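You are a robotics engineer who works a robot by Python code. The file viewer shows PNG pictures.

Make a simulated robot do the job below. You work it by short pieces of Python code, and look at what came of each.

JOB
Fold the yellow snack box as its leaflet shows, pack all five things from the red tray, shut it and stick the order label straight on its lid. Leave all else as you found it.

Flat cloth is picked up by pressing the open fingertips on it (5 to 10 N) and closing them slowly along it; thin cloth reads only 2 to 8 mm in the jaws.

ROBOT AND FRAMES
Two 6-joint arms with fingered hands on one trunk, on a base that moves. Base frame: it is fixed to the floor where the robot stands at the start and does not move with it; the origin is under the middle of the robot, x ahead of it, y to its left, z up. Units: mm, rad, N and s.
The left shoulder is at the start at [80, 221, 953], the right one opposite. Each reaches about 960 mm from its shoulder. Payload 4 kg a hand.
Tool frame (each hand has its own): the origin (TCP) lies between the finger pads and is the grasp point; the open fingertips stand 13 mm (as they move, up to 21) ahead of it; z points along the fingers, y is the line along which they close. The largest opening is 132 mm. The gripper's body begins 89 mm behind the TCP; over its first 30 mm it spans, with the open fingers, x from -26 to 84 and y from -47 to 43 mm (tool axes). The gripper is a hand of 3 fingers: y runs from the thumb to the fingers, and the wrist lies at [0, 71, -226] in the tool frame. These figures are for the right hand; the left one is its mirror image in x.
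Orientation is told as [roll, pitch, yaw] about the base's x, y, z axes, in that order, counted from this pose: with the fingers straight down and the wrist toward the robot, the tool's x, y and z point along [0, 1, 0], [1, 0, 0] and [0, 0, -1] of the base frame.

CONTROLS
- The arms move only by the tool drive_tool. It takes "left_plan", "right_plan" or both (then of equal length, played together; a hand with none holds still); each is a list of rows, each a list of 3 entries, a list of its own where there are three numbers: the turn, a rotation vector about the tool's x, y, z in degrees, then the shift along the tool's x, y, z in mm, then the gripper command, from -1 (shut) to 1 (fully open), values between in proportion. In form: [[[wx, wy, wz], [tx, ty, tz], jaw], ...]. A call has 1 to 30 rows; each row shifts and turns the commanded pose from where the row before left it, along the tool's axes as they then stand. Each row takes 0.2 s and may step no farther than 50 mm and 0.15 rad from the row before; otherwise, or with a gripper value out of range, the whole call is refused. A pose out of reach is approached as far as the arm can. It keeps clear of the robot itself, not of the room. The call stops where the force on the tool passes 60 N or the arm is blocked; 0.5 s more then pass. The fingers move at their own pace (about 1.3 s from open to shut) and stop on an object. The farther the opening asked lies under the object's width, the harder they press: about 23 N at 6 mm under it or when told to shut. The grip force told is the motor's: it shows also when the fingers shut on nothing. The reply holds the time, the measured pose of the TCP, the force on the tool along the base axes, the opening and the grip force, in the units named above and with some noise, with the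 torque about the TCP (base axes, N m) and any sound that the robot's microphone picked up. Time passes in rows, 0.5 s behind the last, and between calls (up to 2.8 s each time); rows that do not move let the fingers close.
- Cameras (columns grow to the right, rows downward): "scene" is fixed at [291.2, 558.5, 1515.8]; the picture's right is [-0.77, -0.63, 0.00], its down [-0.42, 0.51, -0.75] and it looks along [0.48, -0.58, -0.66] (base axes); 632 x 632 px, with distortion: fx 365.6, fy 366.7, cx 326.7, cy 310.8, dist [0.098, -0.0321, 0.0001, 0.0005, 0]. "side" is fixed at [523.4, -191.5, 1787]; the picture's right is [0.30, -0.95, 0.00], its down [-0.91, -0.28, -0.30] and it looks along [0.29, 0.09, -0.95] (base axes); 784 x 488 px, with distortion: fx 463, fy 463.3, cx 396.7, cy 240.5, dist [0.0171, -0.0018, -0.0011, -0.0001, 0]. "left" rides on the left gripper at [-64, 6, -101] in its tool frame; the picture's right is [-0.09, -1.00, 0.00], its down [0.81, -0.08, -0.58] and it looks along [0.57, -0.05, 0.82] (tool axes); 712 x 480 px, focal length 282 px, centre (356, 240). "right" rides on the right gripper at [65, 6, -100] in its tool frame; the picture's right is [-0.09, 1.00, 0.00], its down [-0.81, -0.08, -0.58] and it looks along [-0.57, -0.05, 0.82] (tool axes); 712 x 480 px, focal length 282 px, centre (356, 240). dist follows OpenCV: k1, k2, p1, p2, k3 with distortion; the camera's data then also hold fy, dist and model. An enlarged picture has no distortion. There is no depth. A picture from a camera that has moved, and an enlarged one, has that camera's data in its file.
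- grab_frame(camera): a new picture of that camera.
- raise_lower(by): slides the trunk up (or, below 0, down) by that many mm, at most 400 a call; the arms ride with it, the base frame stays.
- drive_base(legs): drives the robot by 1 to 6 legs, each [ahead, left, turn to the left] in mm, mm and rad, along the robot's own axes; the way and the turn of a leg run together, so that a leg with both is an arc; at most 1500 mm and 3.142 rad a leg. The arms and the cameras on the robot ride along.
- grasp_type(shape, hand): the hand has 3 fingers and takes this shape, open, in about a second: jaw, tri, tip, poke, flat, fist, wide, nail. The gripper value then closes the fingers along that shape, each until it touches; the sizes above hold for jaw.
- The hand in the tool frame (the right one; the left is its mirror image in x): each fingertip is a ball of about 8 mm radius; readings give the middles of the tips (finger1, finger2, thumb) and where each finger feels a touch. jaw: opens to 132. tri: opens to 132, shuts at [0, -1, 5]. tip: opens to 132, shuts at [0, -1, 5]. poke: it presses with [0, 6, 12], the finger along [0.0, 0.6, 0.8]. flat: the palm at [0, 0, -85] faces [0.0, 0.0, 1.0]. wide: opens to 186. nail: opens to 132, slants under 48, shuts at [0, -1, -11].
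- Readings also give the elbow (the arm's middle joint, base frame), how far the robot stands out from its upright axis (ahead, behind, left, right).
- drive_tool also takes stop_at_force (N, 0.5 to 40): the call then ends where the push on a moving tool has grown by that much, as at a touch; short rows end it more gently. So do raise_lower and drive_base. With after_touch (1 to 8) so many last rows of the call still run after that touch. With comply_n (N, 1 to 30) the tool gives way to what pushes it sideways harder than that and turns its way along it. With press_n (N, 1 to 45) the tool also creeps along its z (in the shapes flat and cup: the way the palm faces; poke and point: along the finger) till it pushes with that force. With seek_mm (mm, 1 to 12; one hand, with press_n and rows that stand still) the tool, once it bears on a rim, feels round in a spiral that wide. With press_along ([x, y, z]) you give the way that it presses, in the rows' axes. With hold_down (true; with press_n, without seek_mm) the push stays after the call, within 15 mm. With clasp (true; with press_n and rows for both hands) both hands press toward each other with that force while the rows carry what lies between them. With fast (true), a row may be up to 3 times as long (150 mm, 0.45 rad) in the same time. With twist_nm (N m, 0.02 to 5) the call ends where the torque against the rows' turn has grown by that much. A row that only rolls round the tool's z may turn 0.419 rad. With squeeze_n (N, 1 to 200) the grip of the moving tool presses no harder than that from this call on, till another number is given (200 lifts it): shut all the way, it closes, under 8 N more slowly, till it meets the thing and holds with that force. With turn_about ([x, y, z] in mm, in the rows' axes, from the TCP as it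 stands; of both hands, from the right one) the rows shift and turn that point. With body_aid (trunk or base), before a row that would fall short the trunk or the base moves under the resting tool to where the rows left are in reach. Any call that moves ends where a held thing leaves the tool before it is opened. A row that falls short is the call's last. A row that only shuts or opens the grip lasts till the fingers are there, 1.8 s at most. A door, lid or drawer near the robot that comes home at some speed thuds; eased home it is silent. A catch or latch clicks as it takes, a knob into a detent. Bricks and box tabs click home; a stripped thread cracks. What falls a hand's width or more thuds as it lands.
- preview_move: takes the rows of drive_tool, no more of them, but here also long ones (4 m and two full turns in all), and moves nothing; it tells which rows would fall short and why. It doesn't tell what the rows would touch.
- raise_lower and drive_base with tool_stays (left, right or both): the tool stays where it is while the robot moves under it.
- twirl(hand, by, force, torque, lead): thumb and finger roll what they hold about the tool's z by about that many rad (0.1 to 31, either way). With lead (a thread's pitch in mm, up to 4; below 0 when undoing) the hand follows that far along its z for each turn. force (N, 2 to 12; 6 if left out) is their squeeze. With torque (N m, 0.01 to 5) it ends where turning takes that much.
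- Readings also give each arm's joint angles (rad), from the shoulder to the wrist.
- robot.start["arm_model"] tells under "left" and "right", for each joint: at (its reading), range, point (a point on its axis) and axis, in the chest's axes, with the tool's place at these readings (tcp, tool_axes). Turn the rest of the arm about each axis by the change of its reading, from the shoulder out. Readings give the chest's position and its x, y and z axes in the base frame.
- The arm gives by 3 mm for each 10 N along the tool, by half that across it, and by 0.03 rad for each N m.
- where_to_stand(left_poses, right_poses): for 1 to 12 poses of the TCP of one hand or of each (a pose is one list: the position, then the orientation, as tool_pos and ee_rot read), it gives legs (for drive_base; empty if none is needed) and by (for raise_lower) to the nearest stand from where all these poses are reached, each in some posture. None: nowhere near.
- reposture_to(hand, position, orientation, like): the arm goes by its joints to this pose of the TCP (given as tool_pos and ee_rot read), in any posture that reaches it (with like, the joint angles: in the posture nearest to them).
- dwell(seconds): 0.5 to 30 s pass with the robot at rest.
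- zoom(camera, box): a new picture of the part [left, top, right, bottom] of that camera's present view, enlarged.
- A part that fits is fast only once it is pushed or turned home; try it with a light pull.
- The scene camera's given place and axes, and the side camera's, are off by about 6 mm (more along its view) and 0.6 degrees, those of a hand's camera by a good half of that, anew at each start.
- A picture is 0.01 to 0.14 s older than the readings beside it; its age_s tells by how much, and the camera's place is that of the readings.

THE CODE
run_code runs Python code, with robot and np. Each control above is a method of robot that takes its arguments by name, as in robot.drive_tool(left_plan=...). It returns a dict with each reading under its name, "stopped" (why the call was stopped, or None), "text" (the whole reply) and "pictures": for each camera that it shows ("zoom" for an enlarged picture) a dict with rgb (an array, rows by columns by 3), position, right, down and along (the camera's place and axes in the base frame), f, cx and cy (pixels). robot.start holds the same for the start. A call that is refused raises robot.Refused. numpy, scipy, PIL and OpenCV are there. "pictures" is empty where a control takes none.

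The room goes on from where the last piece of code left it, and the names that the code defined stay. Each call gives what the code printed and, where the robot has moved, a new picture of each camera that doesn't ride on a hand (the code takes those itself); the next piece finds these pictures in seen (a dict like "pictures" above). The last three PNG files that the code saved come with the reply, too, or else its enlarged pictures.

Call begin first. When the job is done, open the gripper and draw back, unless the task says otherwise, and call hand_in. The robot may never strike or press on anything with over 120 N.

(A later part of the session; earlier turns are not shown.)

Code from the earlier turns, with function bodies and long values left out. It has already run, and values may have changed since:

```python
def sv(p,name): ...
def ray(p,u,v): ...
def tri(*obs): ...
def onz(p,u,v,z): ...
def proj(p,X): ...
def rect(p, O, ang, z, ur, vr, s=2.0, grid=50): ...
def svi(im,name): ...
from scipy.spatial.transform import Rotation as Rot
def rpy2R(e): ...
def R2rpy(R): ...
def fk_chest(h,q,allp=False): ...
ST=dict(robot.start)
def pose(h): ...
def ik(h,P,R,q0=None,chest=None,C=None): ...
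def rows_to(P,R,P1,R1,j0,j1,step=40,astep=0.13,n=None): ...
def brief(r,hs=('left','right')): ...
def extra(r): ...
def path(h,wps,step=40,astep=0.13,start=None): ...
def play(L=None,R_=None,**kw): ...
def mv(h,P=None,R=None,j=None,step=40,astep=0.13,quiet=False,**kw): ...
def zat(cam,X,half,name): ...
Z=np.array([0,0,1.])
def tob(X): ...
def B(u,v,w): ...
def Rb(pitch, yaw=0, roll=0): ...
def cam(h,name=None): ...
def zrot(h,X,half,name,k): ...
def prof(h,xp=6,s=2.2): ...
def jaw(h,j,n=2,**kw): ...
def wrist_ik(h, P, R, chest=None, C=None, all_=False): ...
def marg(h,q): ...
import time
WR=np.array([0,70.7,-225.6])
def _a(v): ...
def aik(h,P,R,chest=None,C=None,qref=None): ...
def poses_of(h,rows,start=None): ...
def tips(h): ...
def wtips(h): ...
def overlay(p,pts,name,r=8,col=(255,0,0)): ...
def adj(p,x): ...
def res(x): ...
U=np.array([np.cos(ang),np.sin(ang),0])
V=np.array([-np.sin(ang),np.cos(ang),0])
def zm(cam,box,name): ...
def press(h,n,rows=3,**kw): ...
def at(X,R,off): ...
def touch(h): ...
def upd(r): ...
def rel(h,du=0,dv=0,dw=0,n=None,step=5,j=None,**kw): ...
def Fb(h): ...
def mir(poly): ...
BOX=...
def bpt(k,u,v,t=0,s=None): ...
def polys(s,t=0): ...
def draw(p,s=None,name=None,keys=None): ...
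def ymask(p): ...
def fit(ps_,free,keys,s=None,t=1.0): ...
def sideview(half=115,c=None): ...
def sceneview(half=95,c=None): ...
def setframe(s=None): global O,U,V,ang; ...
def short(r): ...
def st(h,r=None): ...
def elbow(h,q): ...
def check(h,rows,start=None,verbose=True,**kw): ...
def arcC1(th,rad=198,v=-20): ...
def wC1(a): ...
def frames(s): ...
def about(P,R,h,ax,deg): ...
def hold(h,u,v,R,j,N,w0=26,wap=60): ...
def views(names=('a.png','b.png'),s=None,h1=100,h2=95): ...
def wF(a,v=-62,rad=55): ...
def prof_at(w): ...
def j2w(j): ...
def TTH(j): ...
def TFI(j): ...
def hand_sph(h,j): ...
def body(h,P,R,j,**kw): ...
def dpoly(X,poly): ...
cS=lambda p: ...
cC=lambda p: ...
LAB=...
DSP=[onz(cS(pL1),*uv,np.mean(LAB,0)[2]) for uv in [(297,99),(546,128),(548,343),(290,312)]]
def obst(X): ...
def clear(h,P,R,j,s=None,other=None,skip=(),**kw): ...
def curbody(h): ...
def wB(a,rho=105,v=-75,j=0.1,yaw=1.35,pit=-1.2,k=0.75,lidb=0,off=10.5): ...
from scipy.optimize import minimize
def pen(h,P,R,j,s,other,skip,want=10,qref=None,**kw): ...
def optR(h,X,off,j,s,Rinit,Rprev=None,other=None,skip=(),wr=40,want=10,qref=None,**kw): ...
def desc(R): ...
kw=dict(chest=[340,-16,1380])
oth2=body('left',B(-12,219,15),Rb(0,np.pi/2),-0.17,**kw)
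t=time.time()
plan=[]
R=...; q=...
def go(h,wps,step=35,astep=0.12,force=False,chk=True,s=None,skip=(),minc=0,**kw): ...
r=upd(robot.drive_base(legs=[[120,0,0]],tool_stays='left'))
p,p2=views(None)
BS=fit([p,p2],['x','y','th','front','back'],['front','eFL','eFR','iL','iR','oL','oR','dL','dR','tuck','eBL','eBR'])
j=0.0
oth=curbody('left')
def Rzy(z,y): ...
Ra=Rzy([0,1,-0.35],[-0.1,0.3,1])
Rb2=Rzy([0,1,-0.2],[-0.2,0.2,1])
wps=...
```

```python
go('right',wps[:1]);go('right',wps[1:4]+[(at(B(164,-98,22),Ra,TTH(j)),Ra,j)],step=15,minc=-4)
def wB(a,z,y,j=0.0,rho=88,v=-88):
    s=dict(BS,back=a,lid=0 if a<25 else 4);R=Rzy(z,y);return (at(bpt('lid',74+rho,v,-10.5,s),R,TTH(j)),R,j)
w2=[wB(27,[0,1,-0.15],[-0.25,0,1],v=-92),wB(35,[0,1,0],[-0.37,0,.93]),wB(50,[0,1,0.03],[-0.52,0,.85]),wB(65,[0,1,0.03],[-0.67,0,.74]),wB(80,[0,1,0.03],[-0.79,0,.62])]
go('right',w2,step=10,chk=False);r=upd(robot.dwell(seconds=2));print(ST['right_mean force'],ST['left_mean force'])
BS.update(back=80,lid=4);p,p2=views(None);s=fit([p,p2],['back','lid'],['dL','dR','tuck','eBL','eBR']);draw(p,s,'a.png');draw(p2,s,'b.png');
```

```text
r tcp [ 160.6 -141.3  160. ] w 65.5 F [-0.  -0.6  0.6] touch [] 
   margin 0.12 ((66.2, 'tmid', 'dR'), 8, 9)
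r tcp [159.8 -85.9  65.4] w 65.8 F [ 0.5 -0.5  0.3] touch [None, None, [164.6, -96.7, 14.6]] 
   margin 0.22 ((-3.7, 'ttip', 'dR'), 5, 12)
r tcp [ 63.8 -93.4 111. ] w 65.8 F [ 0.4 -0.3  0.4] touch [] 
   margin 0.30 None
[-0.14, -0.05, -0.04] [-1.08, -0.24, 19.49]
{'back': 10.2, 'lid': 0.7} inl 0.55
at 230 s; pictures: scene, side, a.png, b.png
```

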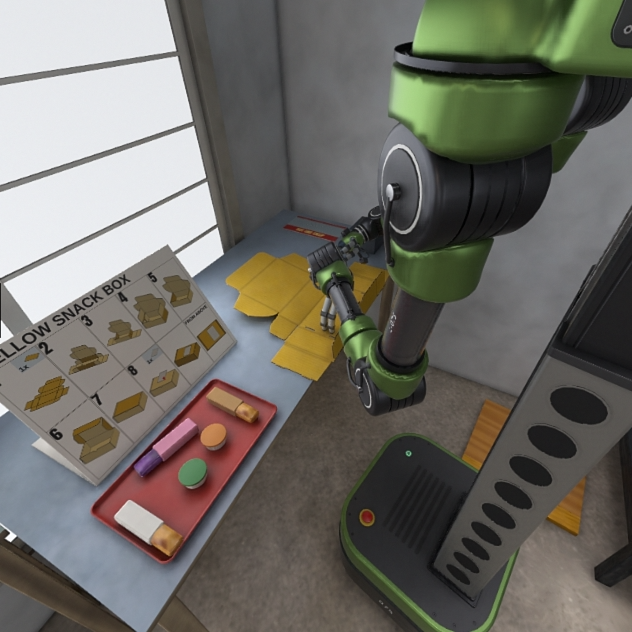

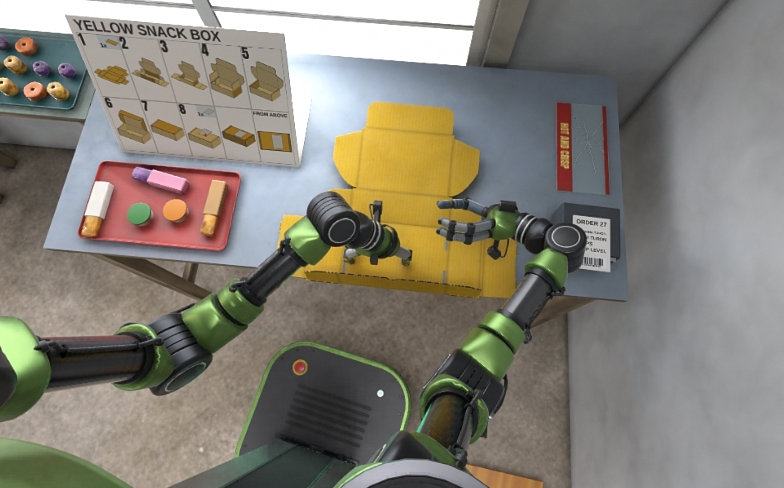

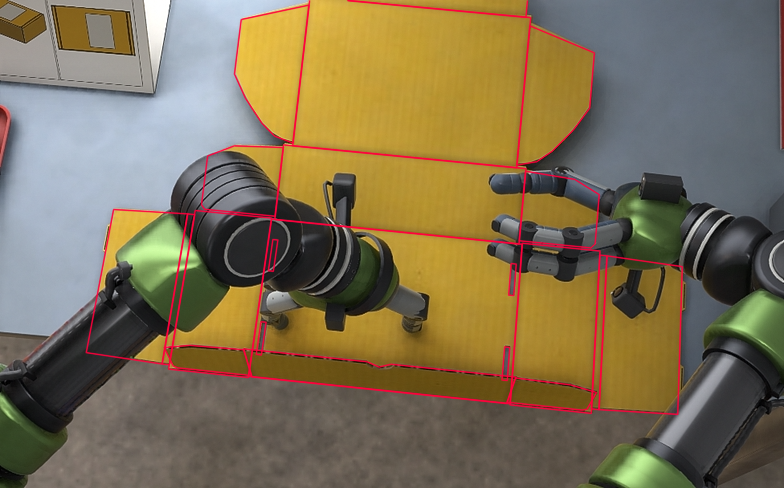

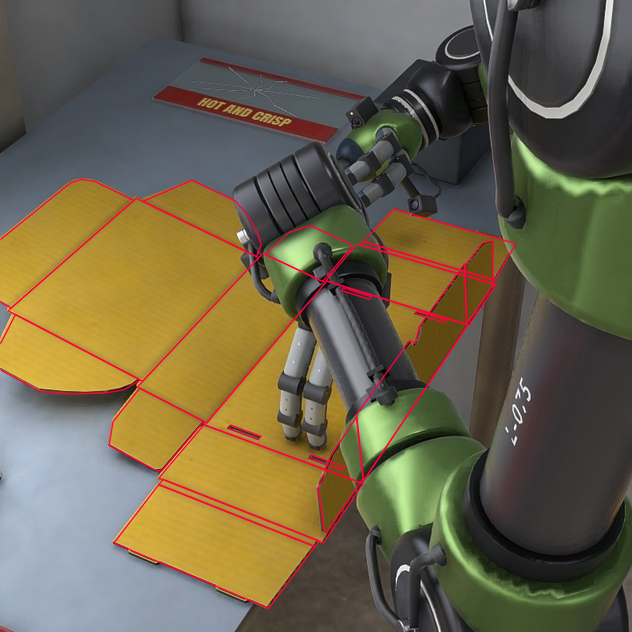

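```python
BS=s
Ra=Rzy([0.15,1,-0.5],[0,0.45,1])
go('right',[(at(B(150,-190,120),Ra,TTH(j)),Ra,j),(at(B(232,-200,70),Ra,TTH(j)),Ra,j),(at(B(232,-195,25),Ra,TTH(j)),Ra,j)],step=25)
r=mv('right',at(B(232,-195,5),Ra,TTH(j)),step=2,stop_at_force=2,quiet=True);st('right',r);print(tips('right'))
r=rel('right',dw=2.5);st('right',r)
zrot('right',B(235,-170,20),110,'a.png',1);
```

```text
right OUT OF REACH at row 12 [ 231.7  -184.59  109.76]
Traceback (most recent call last):
  File "code49", line 4, in <module>
    go('right',[(at(B(150,-190,120),Ra,TTH(j)),Ra,j),(at(B(232,-200,70),Ra,TTH(j)),Ra,j),(at(B(232,-195,25),Ra,TTH(j)),Ra,j)],step=25)
    ~~^^^^^^^^^^^^^^^^^^^^^^^^^^^^^^^^^^^^^^^^^^^^^^^^^^^^^^^^^^^^^^^^^^^^^^^^^^^^^^^^^^^^^^^^^^^^^^^^^^^^^^^^^^^^^^^^^^^^^^^^^^^^^^^^
  File "code46", line 11, in go
    check(h,rows);raise Exception(f'not run: margin {m} worst {worst}')
                  ^^^^^^^^^^^^^^^^^^^^^^^^^^^^^^^^^^^^^^^^^^^^^^^^^^^^^
Exception: not run: margin -1 worst ((15.2, 'tprox', 'table'), 14, 15)
at 230 s; pictures: none, as the robot has not moved
```

```python
Ra=Rzy([0.6,1,-0.58],[0,0,1])
go('right',[(at(B(150,-190,120),Ra,TTH(j)),Ra,j),(at(B(210,-195,70),Ra,TTH(j)),Ra,j),(at(B(210,-195,25),Ra,TTH(j)),Ra,j)],step=25)
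r=mv('right',at(B(210,-195,5),Ra,TTH(j)),step=2,stop_at_force=2,quiet=True);st('right',r);print(tips('right'))
r=rel('right',dw=2.5);st('right',r)
zrot('right',B(235,-160,20),110,'a.png',1);
```

```text
r tcp [ 216.7 -182.7   64.6] w 65.8 F [-0.7  0.4 -0.1] touch [] 
   margin 0.15 ((15.3, 'tprox', 'table'), 16, 17)
r tcp [ 221.  -182.5   47. ] w 64.8 F [-0.5 -0.4  0.9] touch [None, None, [213.0, -195.7, -0.2]] 
[[ 221.92 -156.6    81.76]
 [ 242.95 -169.94   81.46]
 [ 212.73 -195.13    8.27]]
r tcp [ 220.9 -182.1   47.6] w 66.2 F [ 0.1 -0.5 -0.2] touch []
at 237 s; pictures: scene, side, a.png
```

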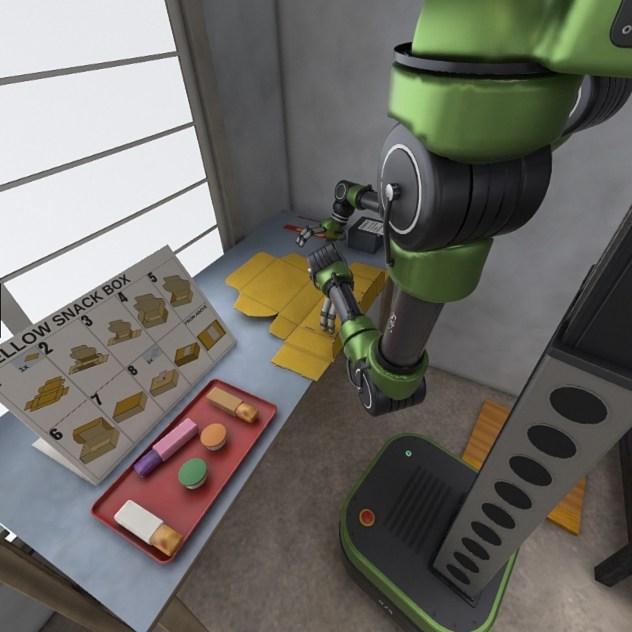

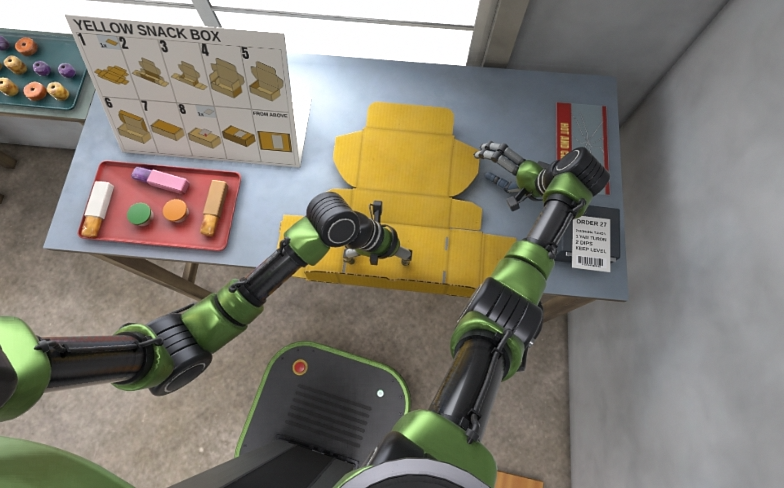

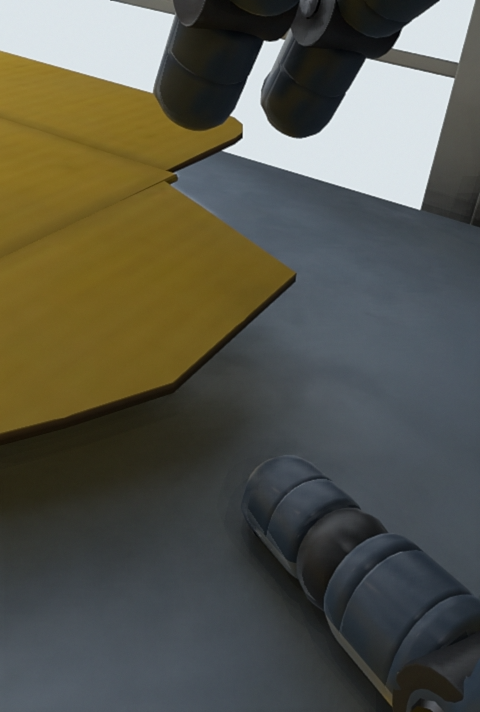

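```python
go('right',[(at(B(222,-132,11.5),Ra,TTH(j)),Ra,j)],step=10,chk=False)
go('right',[wB(18,[0.5,1,-0.35],[-0.1,0,1],rho=146,v=-128),wB(27,[0.35,1,-0.12],[-0.25,0,1],rho=140,v=-120),wB(35,[0.2,1,0],[-0.37,0,.93],rho=125,v=-108)],step=10,chk=False)
BS.update(back=32,lid=4);p,p2=views(None);s=fit([p,p2],['back','lid'],['dL','dR','tuck','eBL','eBR']);draw(p,s,'a.png');draw(p2,s,'b.png');
```

```text
r tcp [ 230.2 -117.5   53. ] w 66.2 F [ 0.5 -0.4  0. ] touch [] 
   margin 0.57 None
r tcp [ 164.4 -110.2  106.9] w 66.2 F [ 1.7 -1.  -0.7] touch [None, None, [176.5, -109.3, 72.6]] 
   margin 0.53 None
{'back': 35.3, 'lid': 2.9} inl 0.61
at 242 s; pictures: scene, side, a.png, b.png
```

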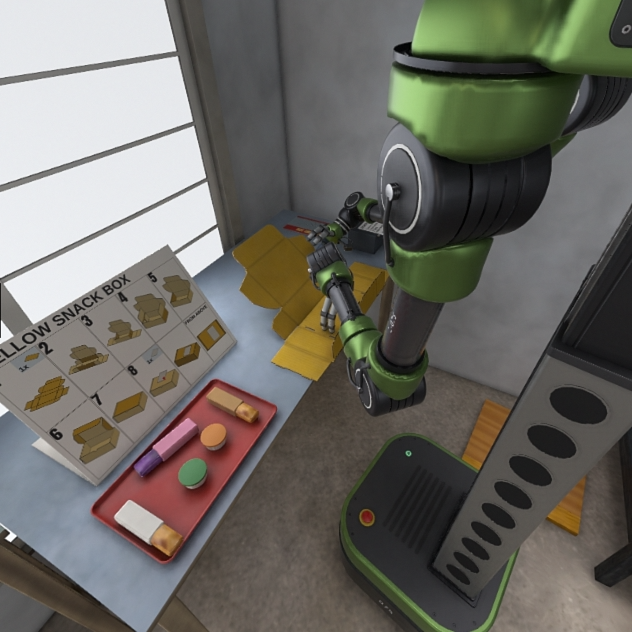

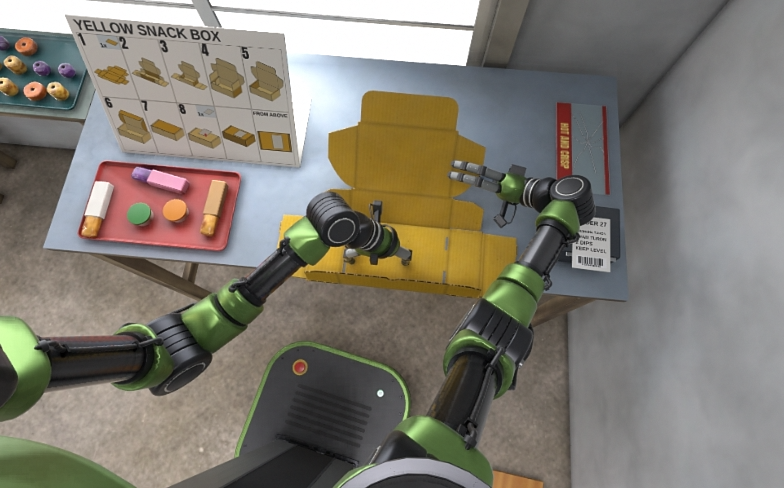

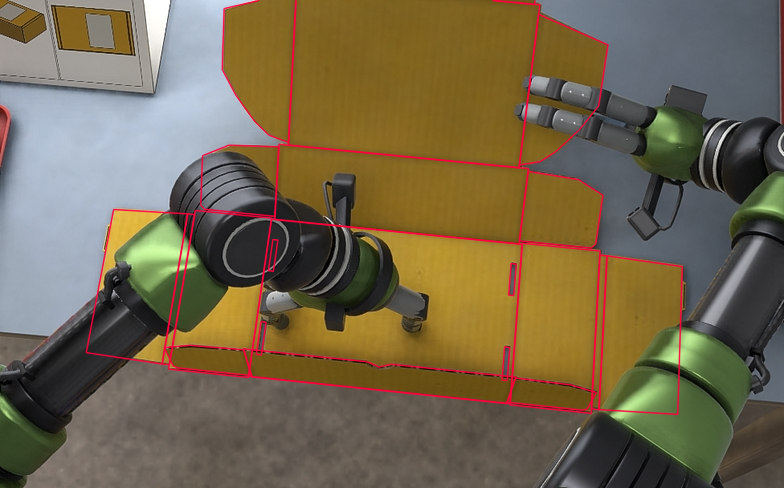

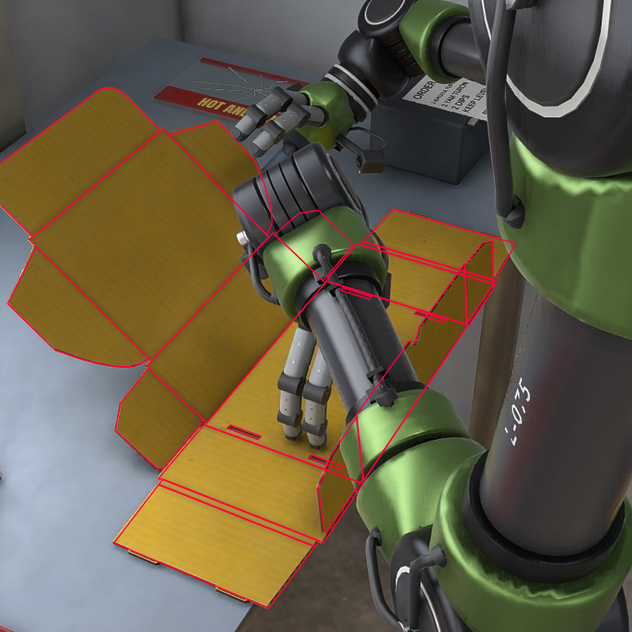

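```python
BS=s
w2=[wB(45,[0.05,1,0.03],[-0.48,0,.87],rho=110,v=-92),wB(55,[0,1,0.03],[-0.57,0,.82],rho=100,v=-88),wB(65,[0,1,0.03],[-0.67,0,.74],rho=95),wB(74,[0,1,0.03],[-0.74,0,.68],rho=95),wB(82,[0,1,0.03],[-0.79,0,.62],rho=95)]
go('right',w2,step=10,chk=False);r=upd(robot.dwell(seconds=3));print(ST['right_mean force'],ST['left_mean force'])
BS.update(back=80,lid=4);p,p2=views(None);s=fit([p,p2],['back','lid'],['dL','dR','tuck','eBL','eBR']);draw(p,s,'a.png');draw(p2,s,'b.png');
```

```text
r tcp [ 61.7 -93.3 120.8] w 65.7 F [ 2.3  0.6 -0.6] touch [None, None, [87.7, -88.6, 94.8]] 
   margin 0.33 None
[1.74, 1.19, -0.43] [-1.08, -2.1, 20.51]
{'back': 82.7, 'lid': 3.8} inl 0.68
at 248 s; pictures: scene, side, a.png, b.png
```

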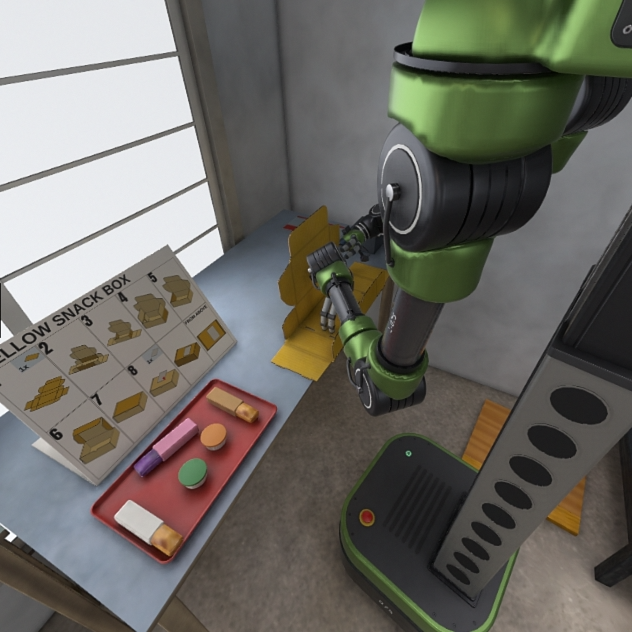

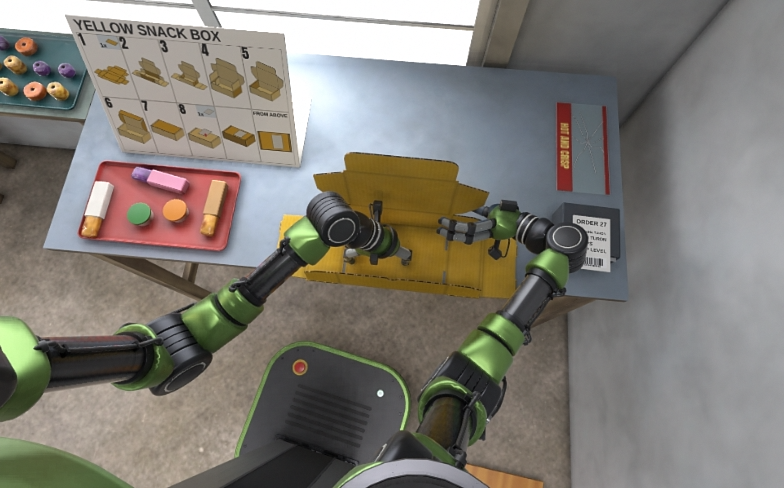

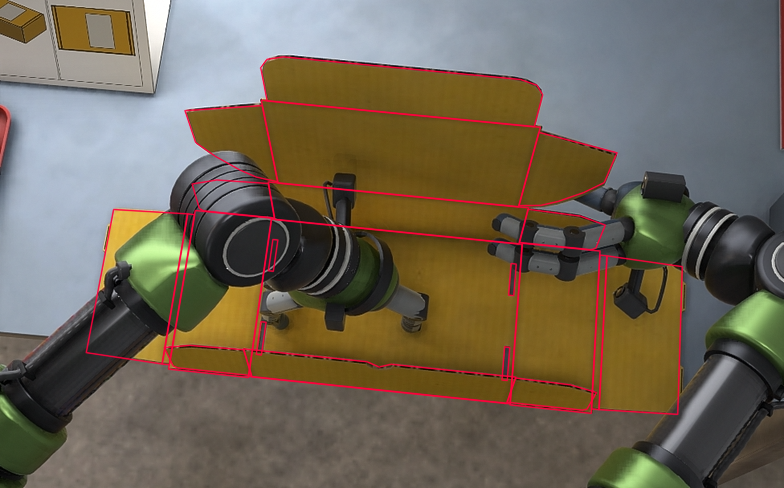

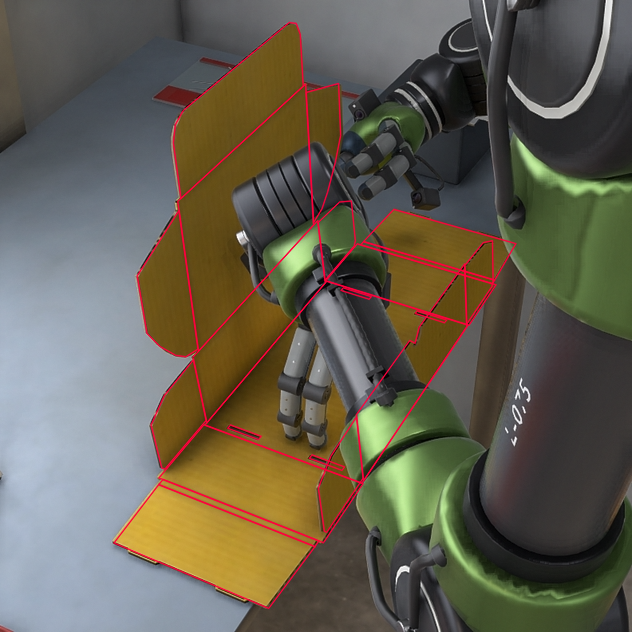

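```python
go('right',[wB(70,[0,1,0.03],[-0.7,0,.7],rho=95),wB(58,[0,1,0.03],[-0.6,0,.8],rho=95),wB(48,[0,1,0.03],[-0.52,0,.85],rho=95)],step=12,chk=False)
BS.update(back=58,lid=1);p,p2=views(None);BS=fit([p,p2],['back','lid'],['dL','dR','tuck','eBL','eBR'])
rel('left',dw=20,step=10);go('left',[(B(-10,219,36),None,-0.17)],step=25)
hold('left',-10,219,Rb(0,np.pi/2),-0.17,28,wap=34)
oth=curbody('left');j=0.3;R=Rzy([0,1,0.03],[-0.75,0,.66]);q=np.array(ST['right_joint angles']);plan={}
for a in (75,90,100,110,117,123):
    s=dict(BS,back=a,lid=5);X=bpt('lid',74+102,-86,-10.5,s)
    Ri=Rot.from_rotvec(-V*np.radians(4)).as_matrix()@R
    P,R,c=optR('right',X,TTH(j),j,s,Ri,other=oth,skip=[('ttip','lid')],want=4,qref=q);q=aik('right',P,R,qref=q);plan[a]=(P,R,j)
    print(a,round(c),desc(R),q,clear('right',P,R,j,s,other=oth,skip=[('ttip','lid')])[:4])
```

```text
r tcp [123.7 -92.1 102.9] w 65.2 F [-0.7  0.   0.3] touch [] 
   margin 0.37 None
{'back': 51.5, 'lid': 0.9} inl 0.60
l tcp [-10.7 216.9  37.1] w 53.9 F [ 0.2  0.1 -0.1] touch [] 
   margin 0.40 ((11.0, 'ttip', 'base'), 0, 8)
left margin 0.42 jump 0.02 elbow 232 (0, [-0.11, -0.2, 0.0, 2.04, 0.66, -1.59, 1.97])
l tcp [ -9.  220.2  16.3] w 54.9 F [-3.1  1.4 29. ] touch [[1.1, 256.6, 2.2], [-22.5, 255.9, 3.1], [-10.2, 181.8, 2.6]] 
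75 3 z[-0.17  0.98  0.13] y[-0.67 -0.21  0.71] [ 0.37  0.47  0.    0.89  1.16 -1.71 -2.68] [(3.6, 'tprox', 'dR'), (5.0, 'tmid', 'lid'), (6.7, 'tmid', 'dR'), (8.5, 'ttip', 'dR')]
90 1 z[-0.2   0.97  0.13] y[-0.71 -0.24  0.66] [ 0.39  0.4   0.    1.    1.19 -1.76 -2.71] [(4.7, 'tmid', 'lid'), (5.7, 'tprox', 'dR'), (6.4, 'tmid', 'dR'), (8.4, 'ttip', 'dR')]
100 3 z[-0.19  0.98  0.11] y[-0.76 -0.22  0.62] [ 0.42  0.32  0.    1.12  1.22 -1.76 -2.74] [(4.0, 'tmid', 'lid'), (4.4, 'tprox', 'dR'), (5.8, 'tmid', 'dR'), (8.1, 'ttip', 'dR')]
110 8 z[-0.18  0.98  0.09] y[-0.78 -0.2   0.59] [ 0.45  0.27  0.    1.19  1.22 -1.77 -2.76] [(3.4, 'tmid', 'lid'), (3.6, 'tprox', 'dR'), (3.8, 'fprox', 'dR'), (4.7, 'tmid', 'dR')]
117 70 z[-0.15  0.99  0.07] y[-0.82 -0.16  0.55] [ 0.47  0.2   0.    1.26  1.24 -1.75 -2.8 ] [(0.2, 'fprox', 'dR'), (1.2, 'tprox', 'dR'), (2.8, 'tmid', 'lid'), (3.7, 'tmid', 'dR')]
123 223 z[-0.13  0.99  0.08] y[-0.84 -0.15  0.51] [ 0.5   0.17  0.    1.28  1.27 -1.74 -2.84] [(-2.8, 'fprox', 'dR'), (-0.6, 'tprox', 'dR'), (2.1, 'tmid', 'lid'), (2.6, 'tmid', 'dR')]
at 258 s; pictures: scene, side, 274_zoom.png, 275_zoom.png
```

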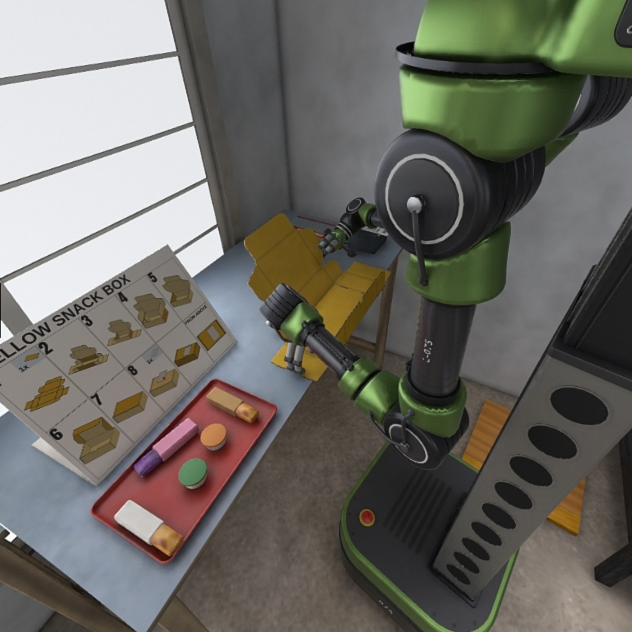

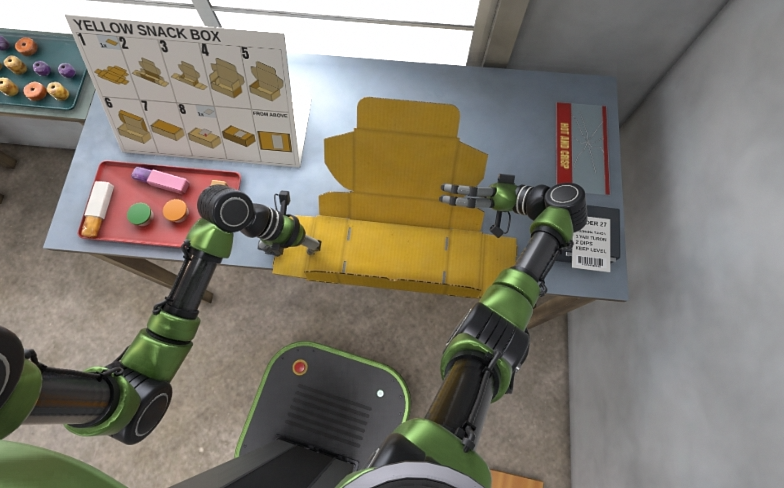

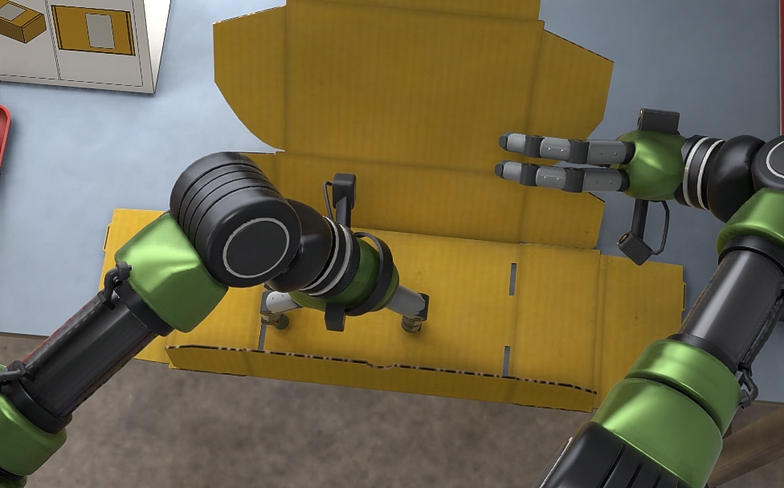

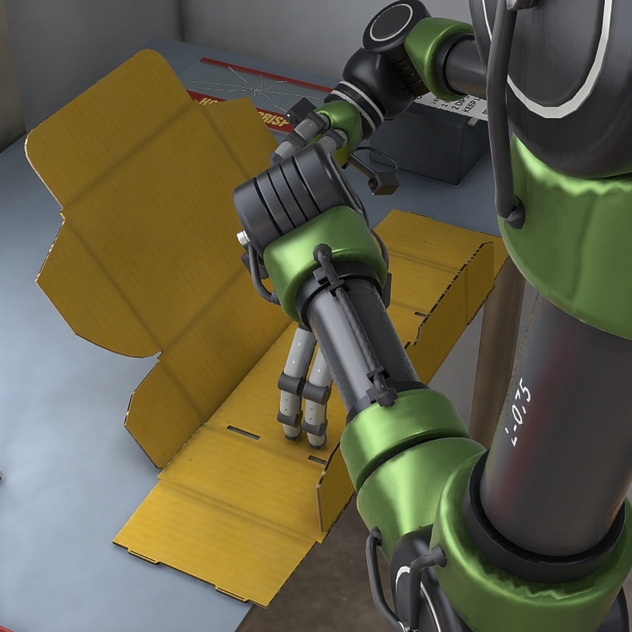

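```python
w60=wB(60,[-0.1,1,0.08],[-0.58,-0.1,.8],j=0.3,rho=102,v=-87)
go('right',[wB(47,[-0.05,1,0.05],[-0.52,0,.85],j=0.3,rho=100,v=-88),w60,plan[75],plan[90],plan[100],plan[110]],step=10,chk=False);st('left')
BS.update(back=108,lid=5);p,p2=views(None,h1=110);s=fit([p,p2],['x','y','th','back','lid'],['dL','dR','tuck','eBL','eBR','iL','iR','front','eFR','eFL']);draw(p,s,'a.png');draw(p2,s,'b.png');
```

```text
r tcp [   6.4 -100.3  129.7] w 84.2 F [ 1.2 -0.8 -0.1] touch [None, None, [38.7, -86.2, 96.5]] 
   margin 0.23 None
l tcp [ -8.9 220.4  16.3] w 55.1 F [-1.7  3.5 29.1] touch [[1.4, 257.2, 2.7], [-21.7, 256.6, 2.5], [-9.6, 181.0, 2.3]] 
{'x': 780.9, 'y': -106.3, 'th': 11.2, 'back': 109.1, 'lid': 4.2} inl 0.75
at 262 s; pictures: scene, side, a.png, b.png
```

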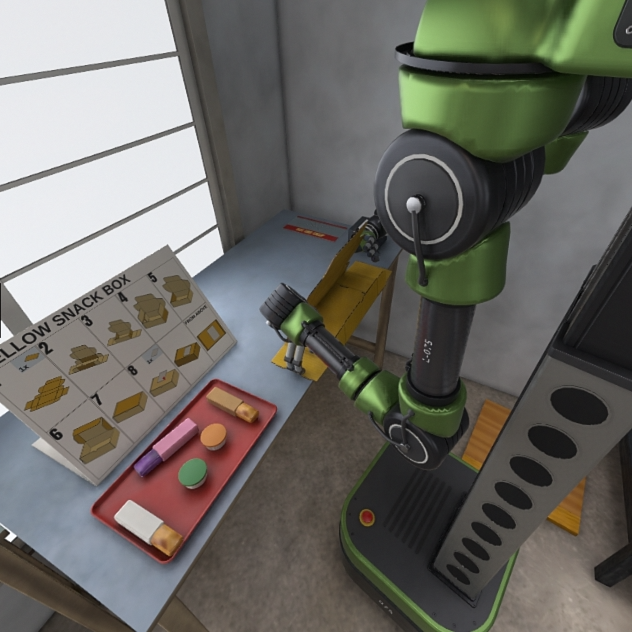

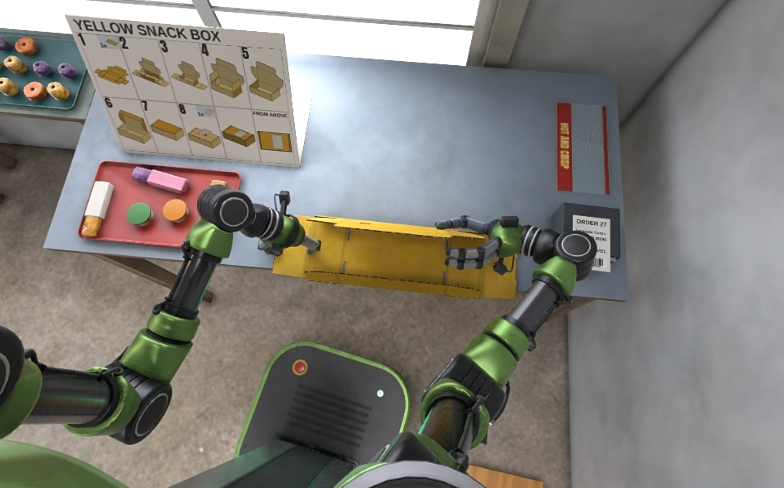

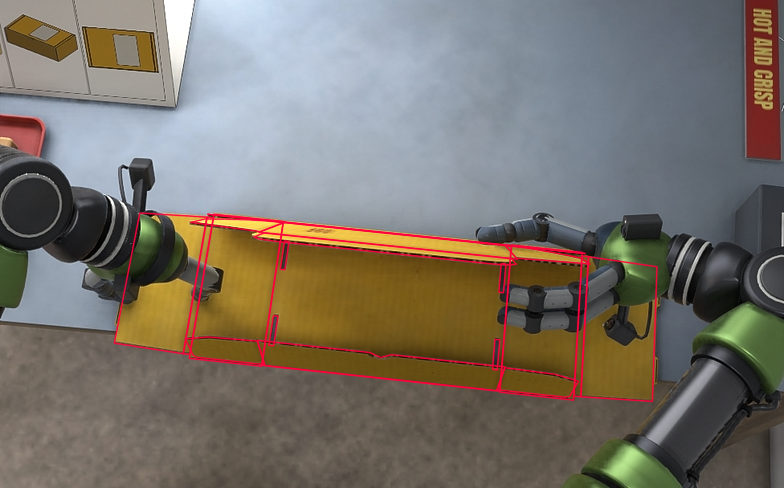

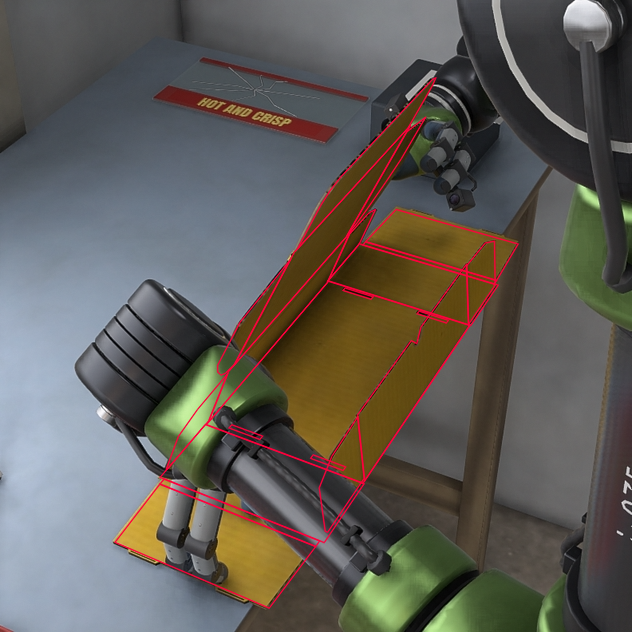

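```python
BS=s
P,R,j=plan[123];P=P+2.5*U
go('right',[plan[117],(P,R,j)],step=10,chk=False);r=upd(robot.dwell(seconds=3))
BS.update(back=121,lid=5);p,p2=views(None,h1=110);s=fit([p,p2],['back','lid'],['dL','dR','tuck','eBL','eBR']);draw(p2,s,'c.png')
go('right',[plan[117],plan[110],plan[100],plan[90],plan[75]],step=10,chk=False);r=upd(robot.dwell(seconds=1))
BS.update(back=92,lid=1);p,p2=views(None,h1=110);s=fit([p,p2],['x','y','th','back','lid'],['dL','dR','tuck','eBL','eBR','iL','iR','front','eFR','eFL']);draw(p,s,'a.png');draw(p2,s,'b.png');
```

```text
r tcp [-12.8 -96.5 122. ] w 86.4 F [ 2.2 -1.4 -0.1] touch [None, None, [24.3, -84.2, 92.3]] 
   margin 0.16 None
{'back': 119.3, 'lid': 3.1} inl 0.61
r tcp [  71.7 -101.9  133. ] w 85.5 F [-0.2  0.5 -0.4] touch [] 
   margin 0.20 None
{'x': 780.3, 'y': -105.9, 'th': 11.0, 'back': 87.2, 'lid': 2.1} inl 0.72
at 270 s; pictures: scene, side, c.png, a.png, b.png
```

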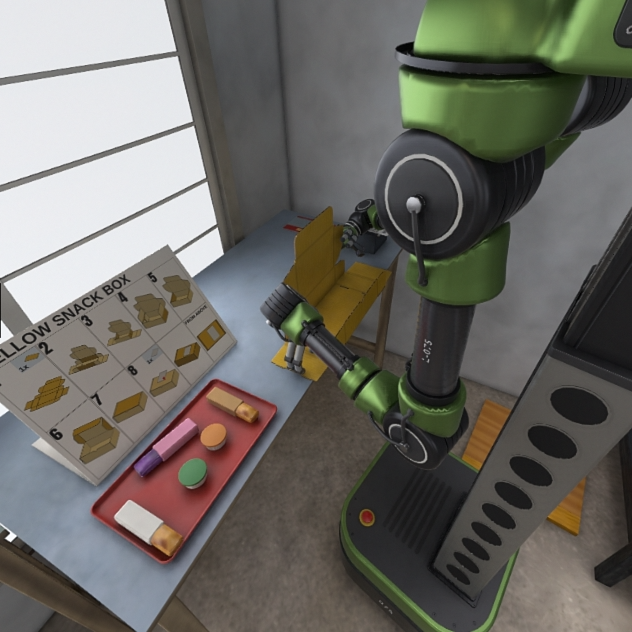

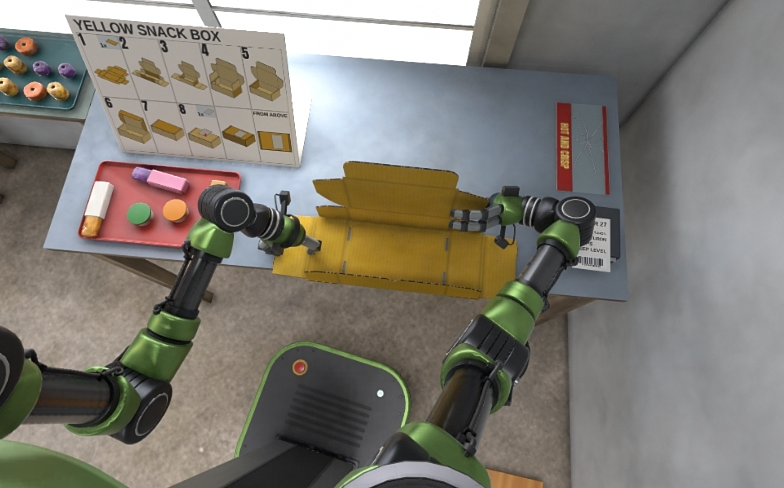

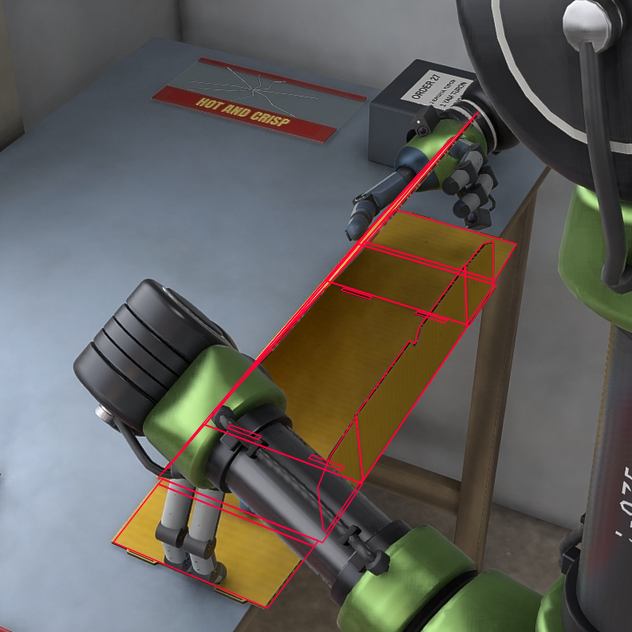

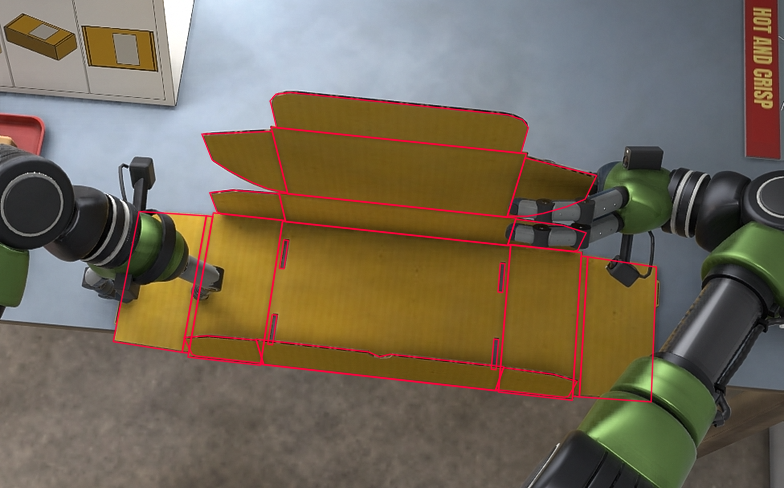

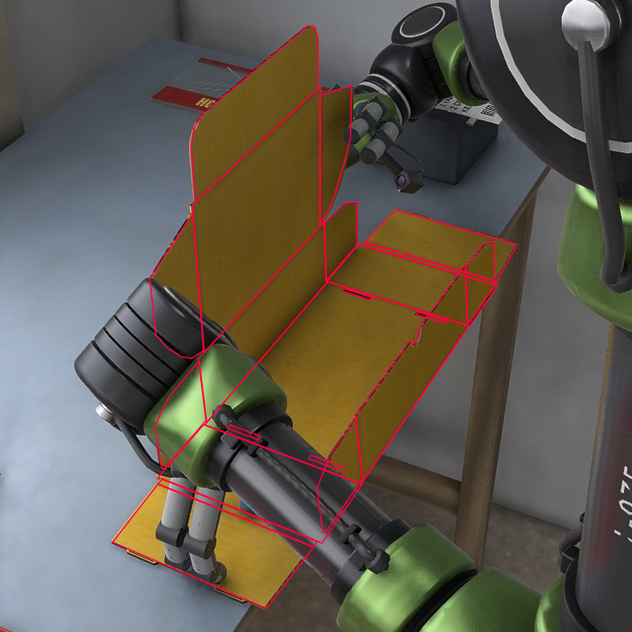

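```python
BS=s;setframe()
P,R=pose('right')
go('right',[(P-V*40+Z*15-U*8,R,0.6),(P-V*95+Z*45-U*12,R,1.0)],step=15,minc=-2)
def ear_pt(k,e,rad=50,ht=30,off=10.5,s=None):
    s=dict(BS if s is None else s);s[k]=e;su=-1 if k[1]=='F' else 1;sv_=1 if k[2]=='L' else -1
    return bpt(k,su*(74+ht),sv_*(112.5+rad),-off,s),s
def plan_ear(h,k,R,es,j=1.0,s0=None,wr=60,**kw):
    oth=curbody('left' if h=='right' else 'right');out=[];q=None
    for e in es:
        X,s=ear_pt(k,e,s=s0,**kw);s[k]=max(e,0)
        P,R,c=optR(h,X,TTH(j),j,s,R,other=oth,skip=[('ttip',k),('tmid',k)],want=8,qref=q,wr=wr);q=aik(h,P,R,qref=q);out.append((P,R,j))
        print(e,round(c),desc(R),None if q is None else q.round(2),clear(h,P,R,j,s,other=oth,skip=[('ttip',k)])[:3])
    return out
pFR=plan_ear('right','eFR',Rb(0,-np.pi/2),[-15,20,50,80,100,122],s0=dict(BS,front=93))
pBR=plan_ear('right','eBR',Rb(0,-np.pi/2-0.3),[-15,20,50,80,100,122],s0=dict(BS,front=92,eFR=88))
```

```text
r tcp [  62.7 -197.3  177.2] w 131.7 F [-0.1  0.5  0. ] touch [] 
   margin 0.14 ((15.7, 'fprox', 'dR'), 0, 8)
-15 17 z[ 0.19 -0.38 -0.9 ] y[-0.29 -0.9   0.32] [ 0.44 -0.34  0.    2.23  0.45 -1.77  1.23] [(16.9, 'tmid', 'eFR'), (24.5, 'tprox', 'eFR'), (25.9, 'ttip', 'oR')]
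20 0 z[ 0.19 -0.38 -0.9 ] y[-0.29 -0.9   0.32] [ 0.39 -0.26  0.    2.17  0.44 -1.76  1.28] [(3.7, 'tmid', 'eFR'), (10.2, 'tprox', 'eFR'), (18.2, 'ttip', 'oR')]
50 0 z[ 0.23 -0.32 -0.92] y[-0.29 -0.92  0.24] [ 0.39 -0.22  0.    2.11  0.52 -1.73  1.28] [(3.2, 'tmid', 'eFR'), (7.9, 'tprox', 'eFR'), (16.9, 'ttip', 'oR')]
80 2 z[ 0.28 -0.15 -0.95] y[-0.26 -0.96  0.07] [ 0.43 -0.17  0.    2.01  0.7  -1.76  1.26] [(3.2, 'tmid', 'eFR'), (7.7, 'tprox', 'eFR'), (16.1, 'ttip', 'oR')]
100 3 z[ 0.25 -0.01 -0.97] y[-0.33 -0.94 -0.08] [ 0.46 -0.16  0.    1.95  0.82 -1.76  1.36] [(3.1, 'tmid', 'eFR'), (6.9, 'tprox', 'eFR'), (7.8, 'ftip', 'iR')]
122 9 z[ 0.16  0.24 -0.96] y[-0.5  -0.82 -0.29] [ 0.52 -0.15  0.    1.84  1.   -1.76  1.58] [(3.2, 'tmid', 'eFR'), (7.0, 'tprox', 'eFR'), (10.1, 'fmid', 'iR')]
-15 4 z[-0.05  0.04 -1.  ] y[-0.5  -0.87 -0.01] [ 0.33  0.28  0.    1.48  0.73 -1.76  1.74] [(6.1, 'tmid', 'eBR'), (7.0, 'tprox', 'eBR'), (16.3, 'palm', 'dR')]
20 10 z[-0.15  0.19 -0.97] y[-0.71 -0.71 -0.03] [ 0.4   0.21  0.    1.55  0.77 -1.76  2.02] [(0.0, 'tmid', 'eBR'), (6.1, 'tprox', 'eBR'), (15.6, 'ftip', 'table')]
50 0 z[-0.12  0.19 -0.97] y[-0.73 -0.68 -0.04] [ 0.42  0.12  0.    1.68  0.78 -1.76  2.03] [(3.0, 'tmid', 'eBR'), (11.0, 'tprox', 'eBR'), (12.0, 'ftip', 'iR')]
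80 0 z[-0.12  0.19 -0.97] y[-0.73 -0.68 -0.04] [ 0.39  0.05  0.    1.76  0.78 -1.75  2.06] [(4.9, 'tmid', 'eBR'), (13.0, 'ftip', 'iR'), (15.7, 'tprox', 'eBR')]
100 0 z[-0.12  0.19 -0.97] y[-0.73 -0.68 -0.04] [ 0.36  0.02  0.    1.79  0.78 -1.74  2.08] [(5.5, 'tmid', 'eBR'), (13.8, 'ftip', 'iR'), (15.9, 'tmid', 'eFR')]
122 0 z[-0.12  0.19 -0.97] y[-0.73 -0.68 -0.04] [ 0.31  0.    0.    1.81  0.77 -1.7   2.12] [(5.5, 'tmid', 'eBR'), (12.9, 'ftip', 'iR'), (16.0, 'ftip', 'sR')]
at 272 s; pictures: scene, side
```

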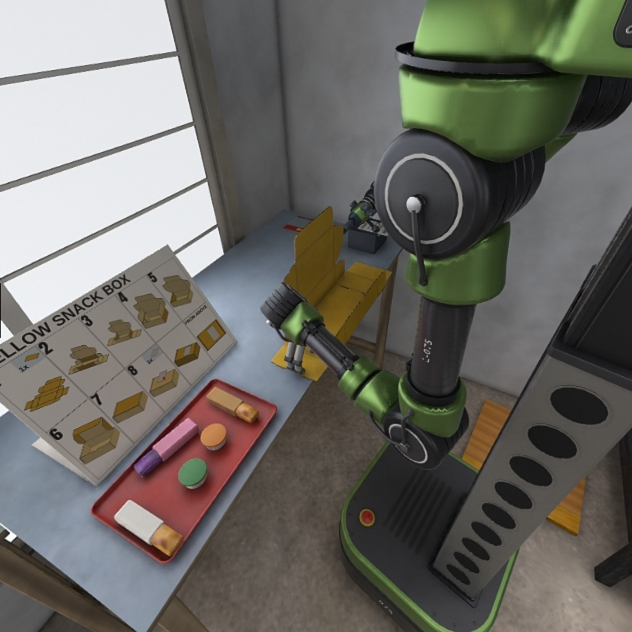

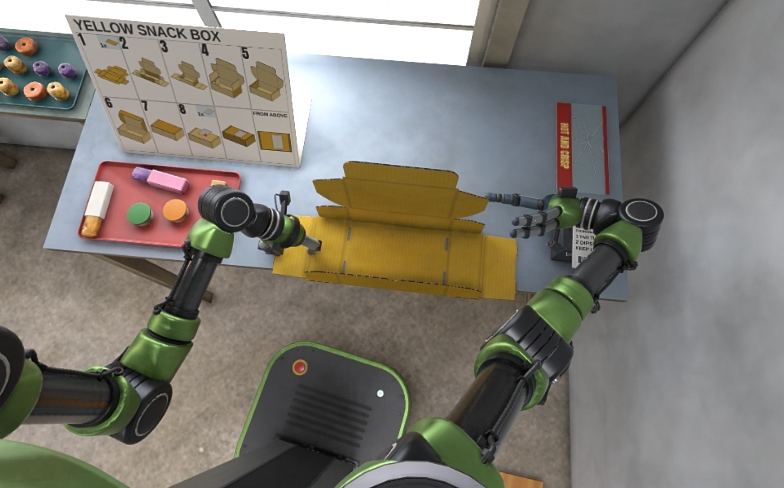

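```python
P0,R0_,_=pFR[0]
go('right',[(B(20,-250,210),Rzy([0.5,0.8,-0.35],[0,0,1])),(B(0,-260,200),Rb(-0.95,0.2)),(B(-30,-260,150),Rb(-0.7,-0.8)),(P0+Z*50,R0_),(P0,R0_)])
p,p2=views();
```

```text
right margin -0.17 jump 0.14 elbow 185 (26, [0.26, -0.05, 0.0, 2.23, -0.0, -2.18, 0.35])
Traceback (most recent call last):
  File "code57", line 3, in <module>
    go('right',[(B(20,-250,210),Rzy([0.5,0.8,-0.35],[0,0,1])),(B(0,-260,200),Rb(-0.95,0.2)),(B(-30,-260,150),Rb(-0.7,-0.8)),(P0+Z*50,R0_),(P0,R0_)])
    ~~^^^^^^^^^^^^^^^^^^^^^^^^^^^^^^^^^^^^^^^^^^^^^^^^^^^^^^^^^^^^^^^^^^^^^^^^^^^^^^^^^^^^^^^^^^^^^^^^^^^^^^^^^^^^^^^^^^^^^^^^^^^^^^^^^^^^^^^^^^^^^^
  File "code46", line 11, in go
    check(h,rows);raise Exception(f'not run: margin {m} worst {worst}')
                  ^^^^^^^^^^^^^^^^^^^^^^^^^^^^^^^^^^^^^^^^^^^^^^^^^^^^^
Exception: not run: margin -0.1747592743460813 worst ((14.9, 'ttip', 'eFR'), 37, 38)
at 272 s; pictures: none, as the robot has not moved
```

```python
def fkw(h,q):
    P,R=fk_chest(h,q);C=np.array(ST['chest axes']).T;return C@P+np.array(ST['chest position']),C@R
def jw(h,P1,R1,j=None,start=None,lift=0,qref=None):
    q0=np.array(ST[h+'_joint angles']) if start is None else aik(h,*start[:2])
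    q1=aik(h,P1,R1,qref=qref);n=max(2,int(np.abs(q1-q0).max()/0.2)+1);out=[]
    for f in np.arange(1,n)/n:
        P,R=fkw(h,q0*(1-f)+q1*f);out.append((P+Z*lift*np.sin(np.pi*f),R,j))
    return out+[(P1,R1,j)]
w0=(B(20,-250,190),pose('right')[1])
go('right',[w0]+jw('right',P0+Z*70,R0_,start=w0)+[(P0,R0_)],step=45,astep=0.14)
p,p2=views();
```

```text
r tcp [-117.6 -221.8   61.3] w 131.7 F [ 0.2 -0.4 -0.4] touch [] 
   margin 0.03 ((10.1, 'ttip', 'eFR'), 39, 46)
at 283 s; pictures: scene, side, a.png, b.png
```

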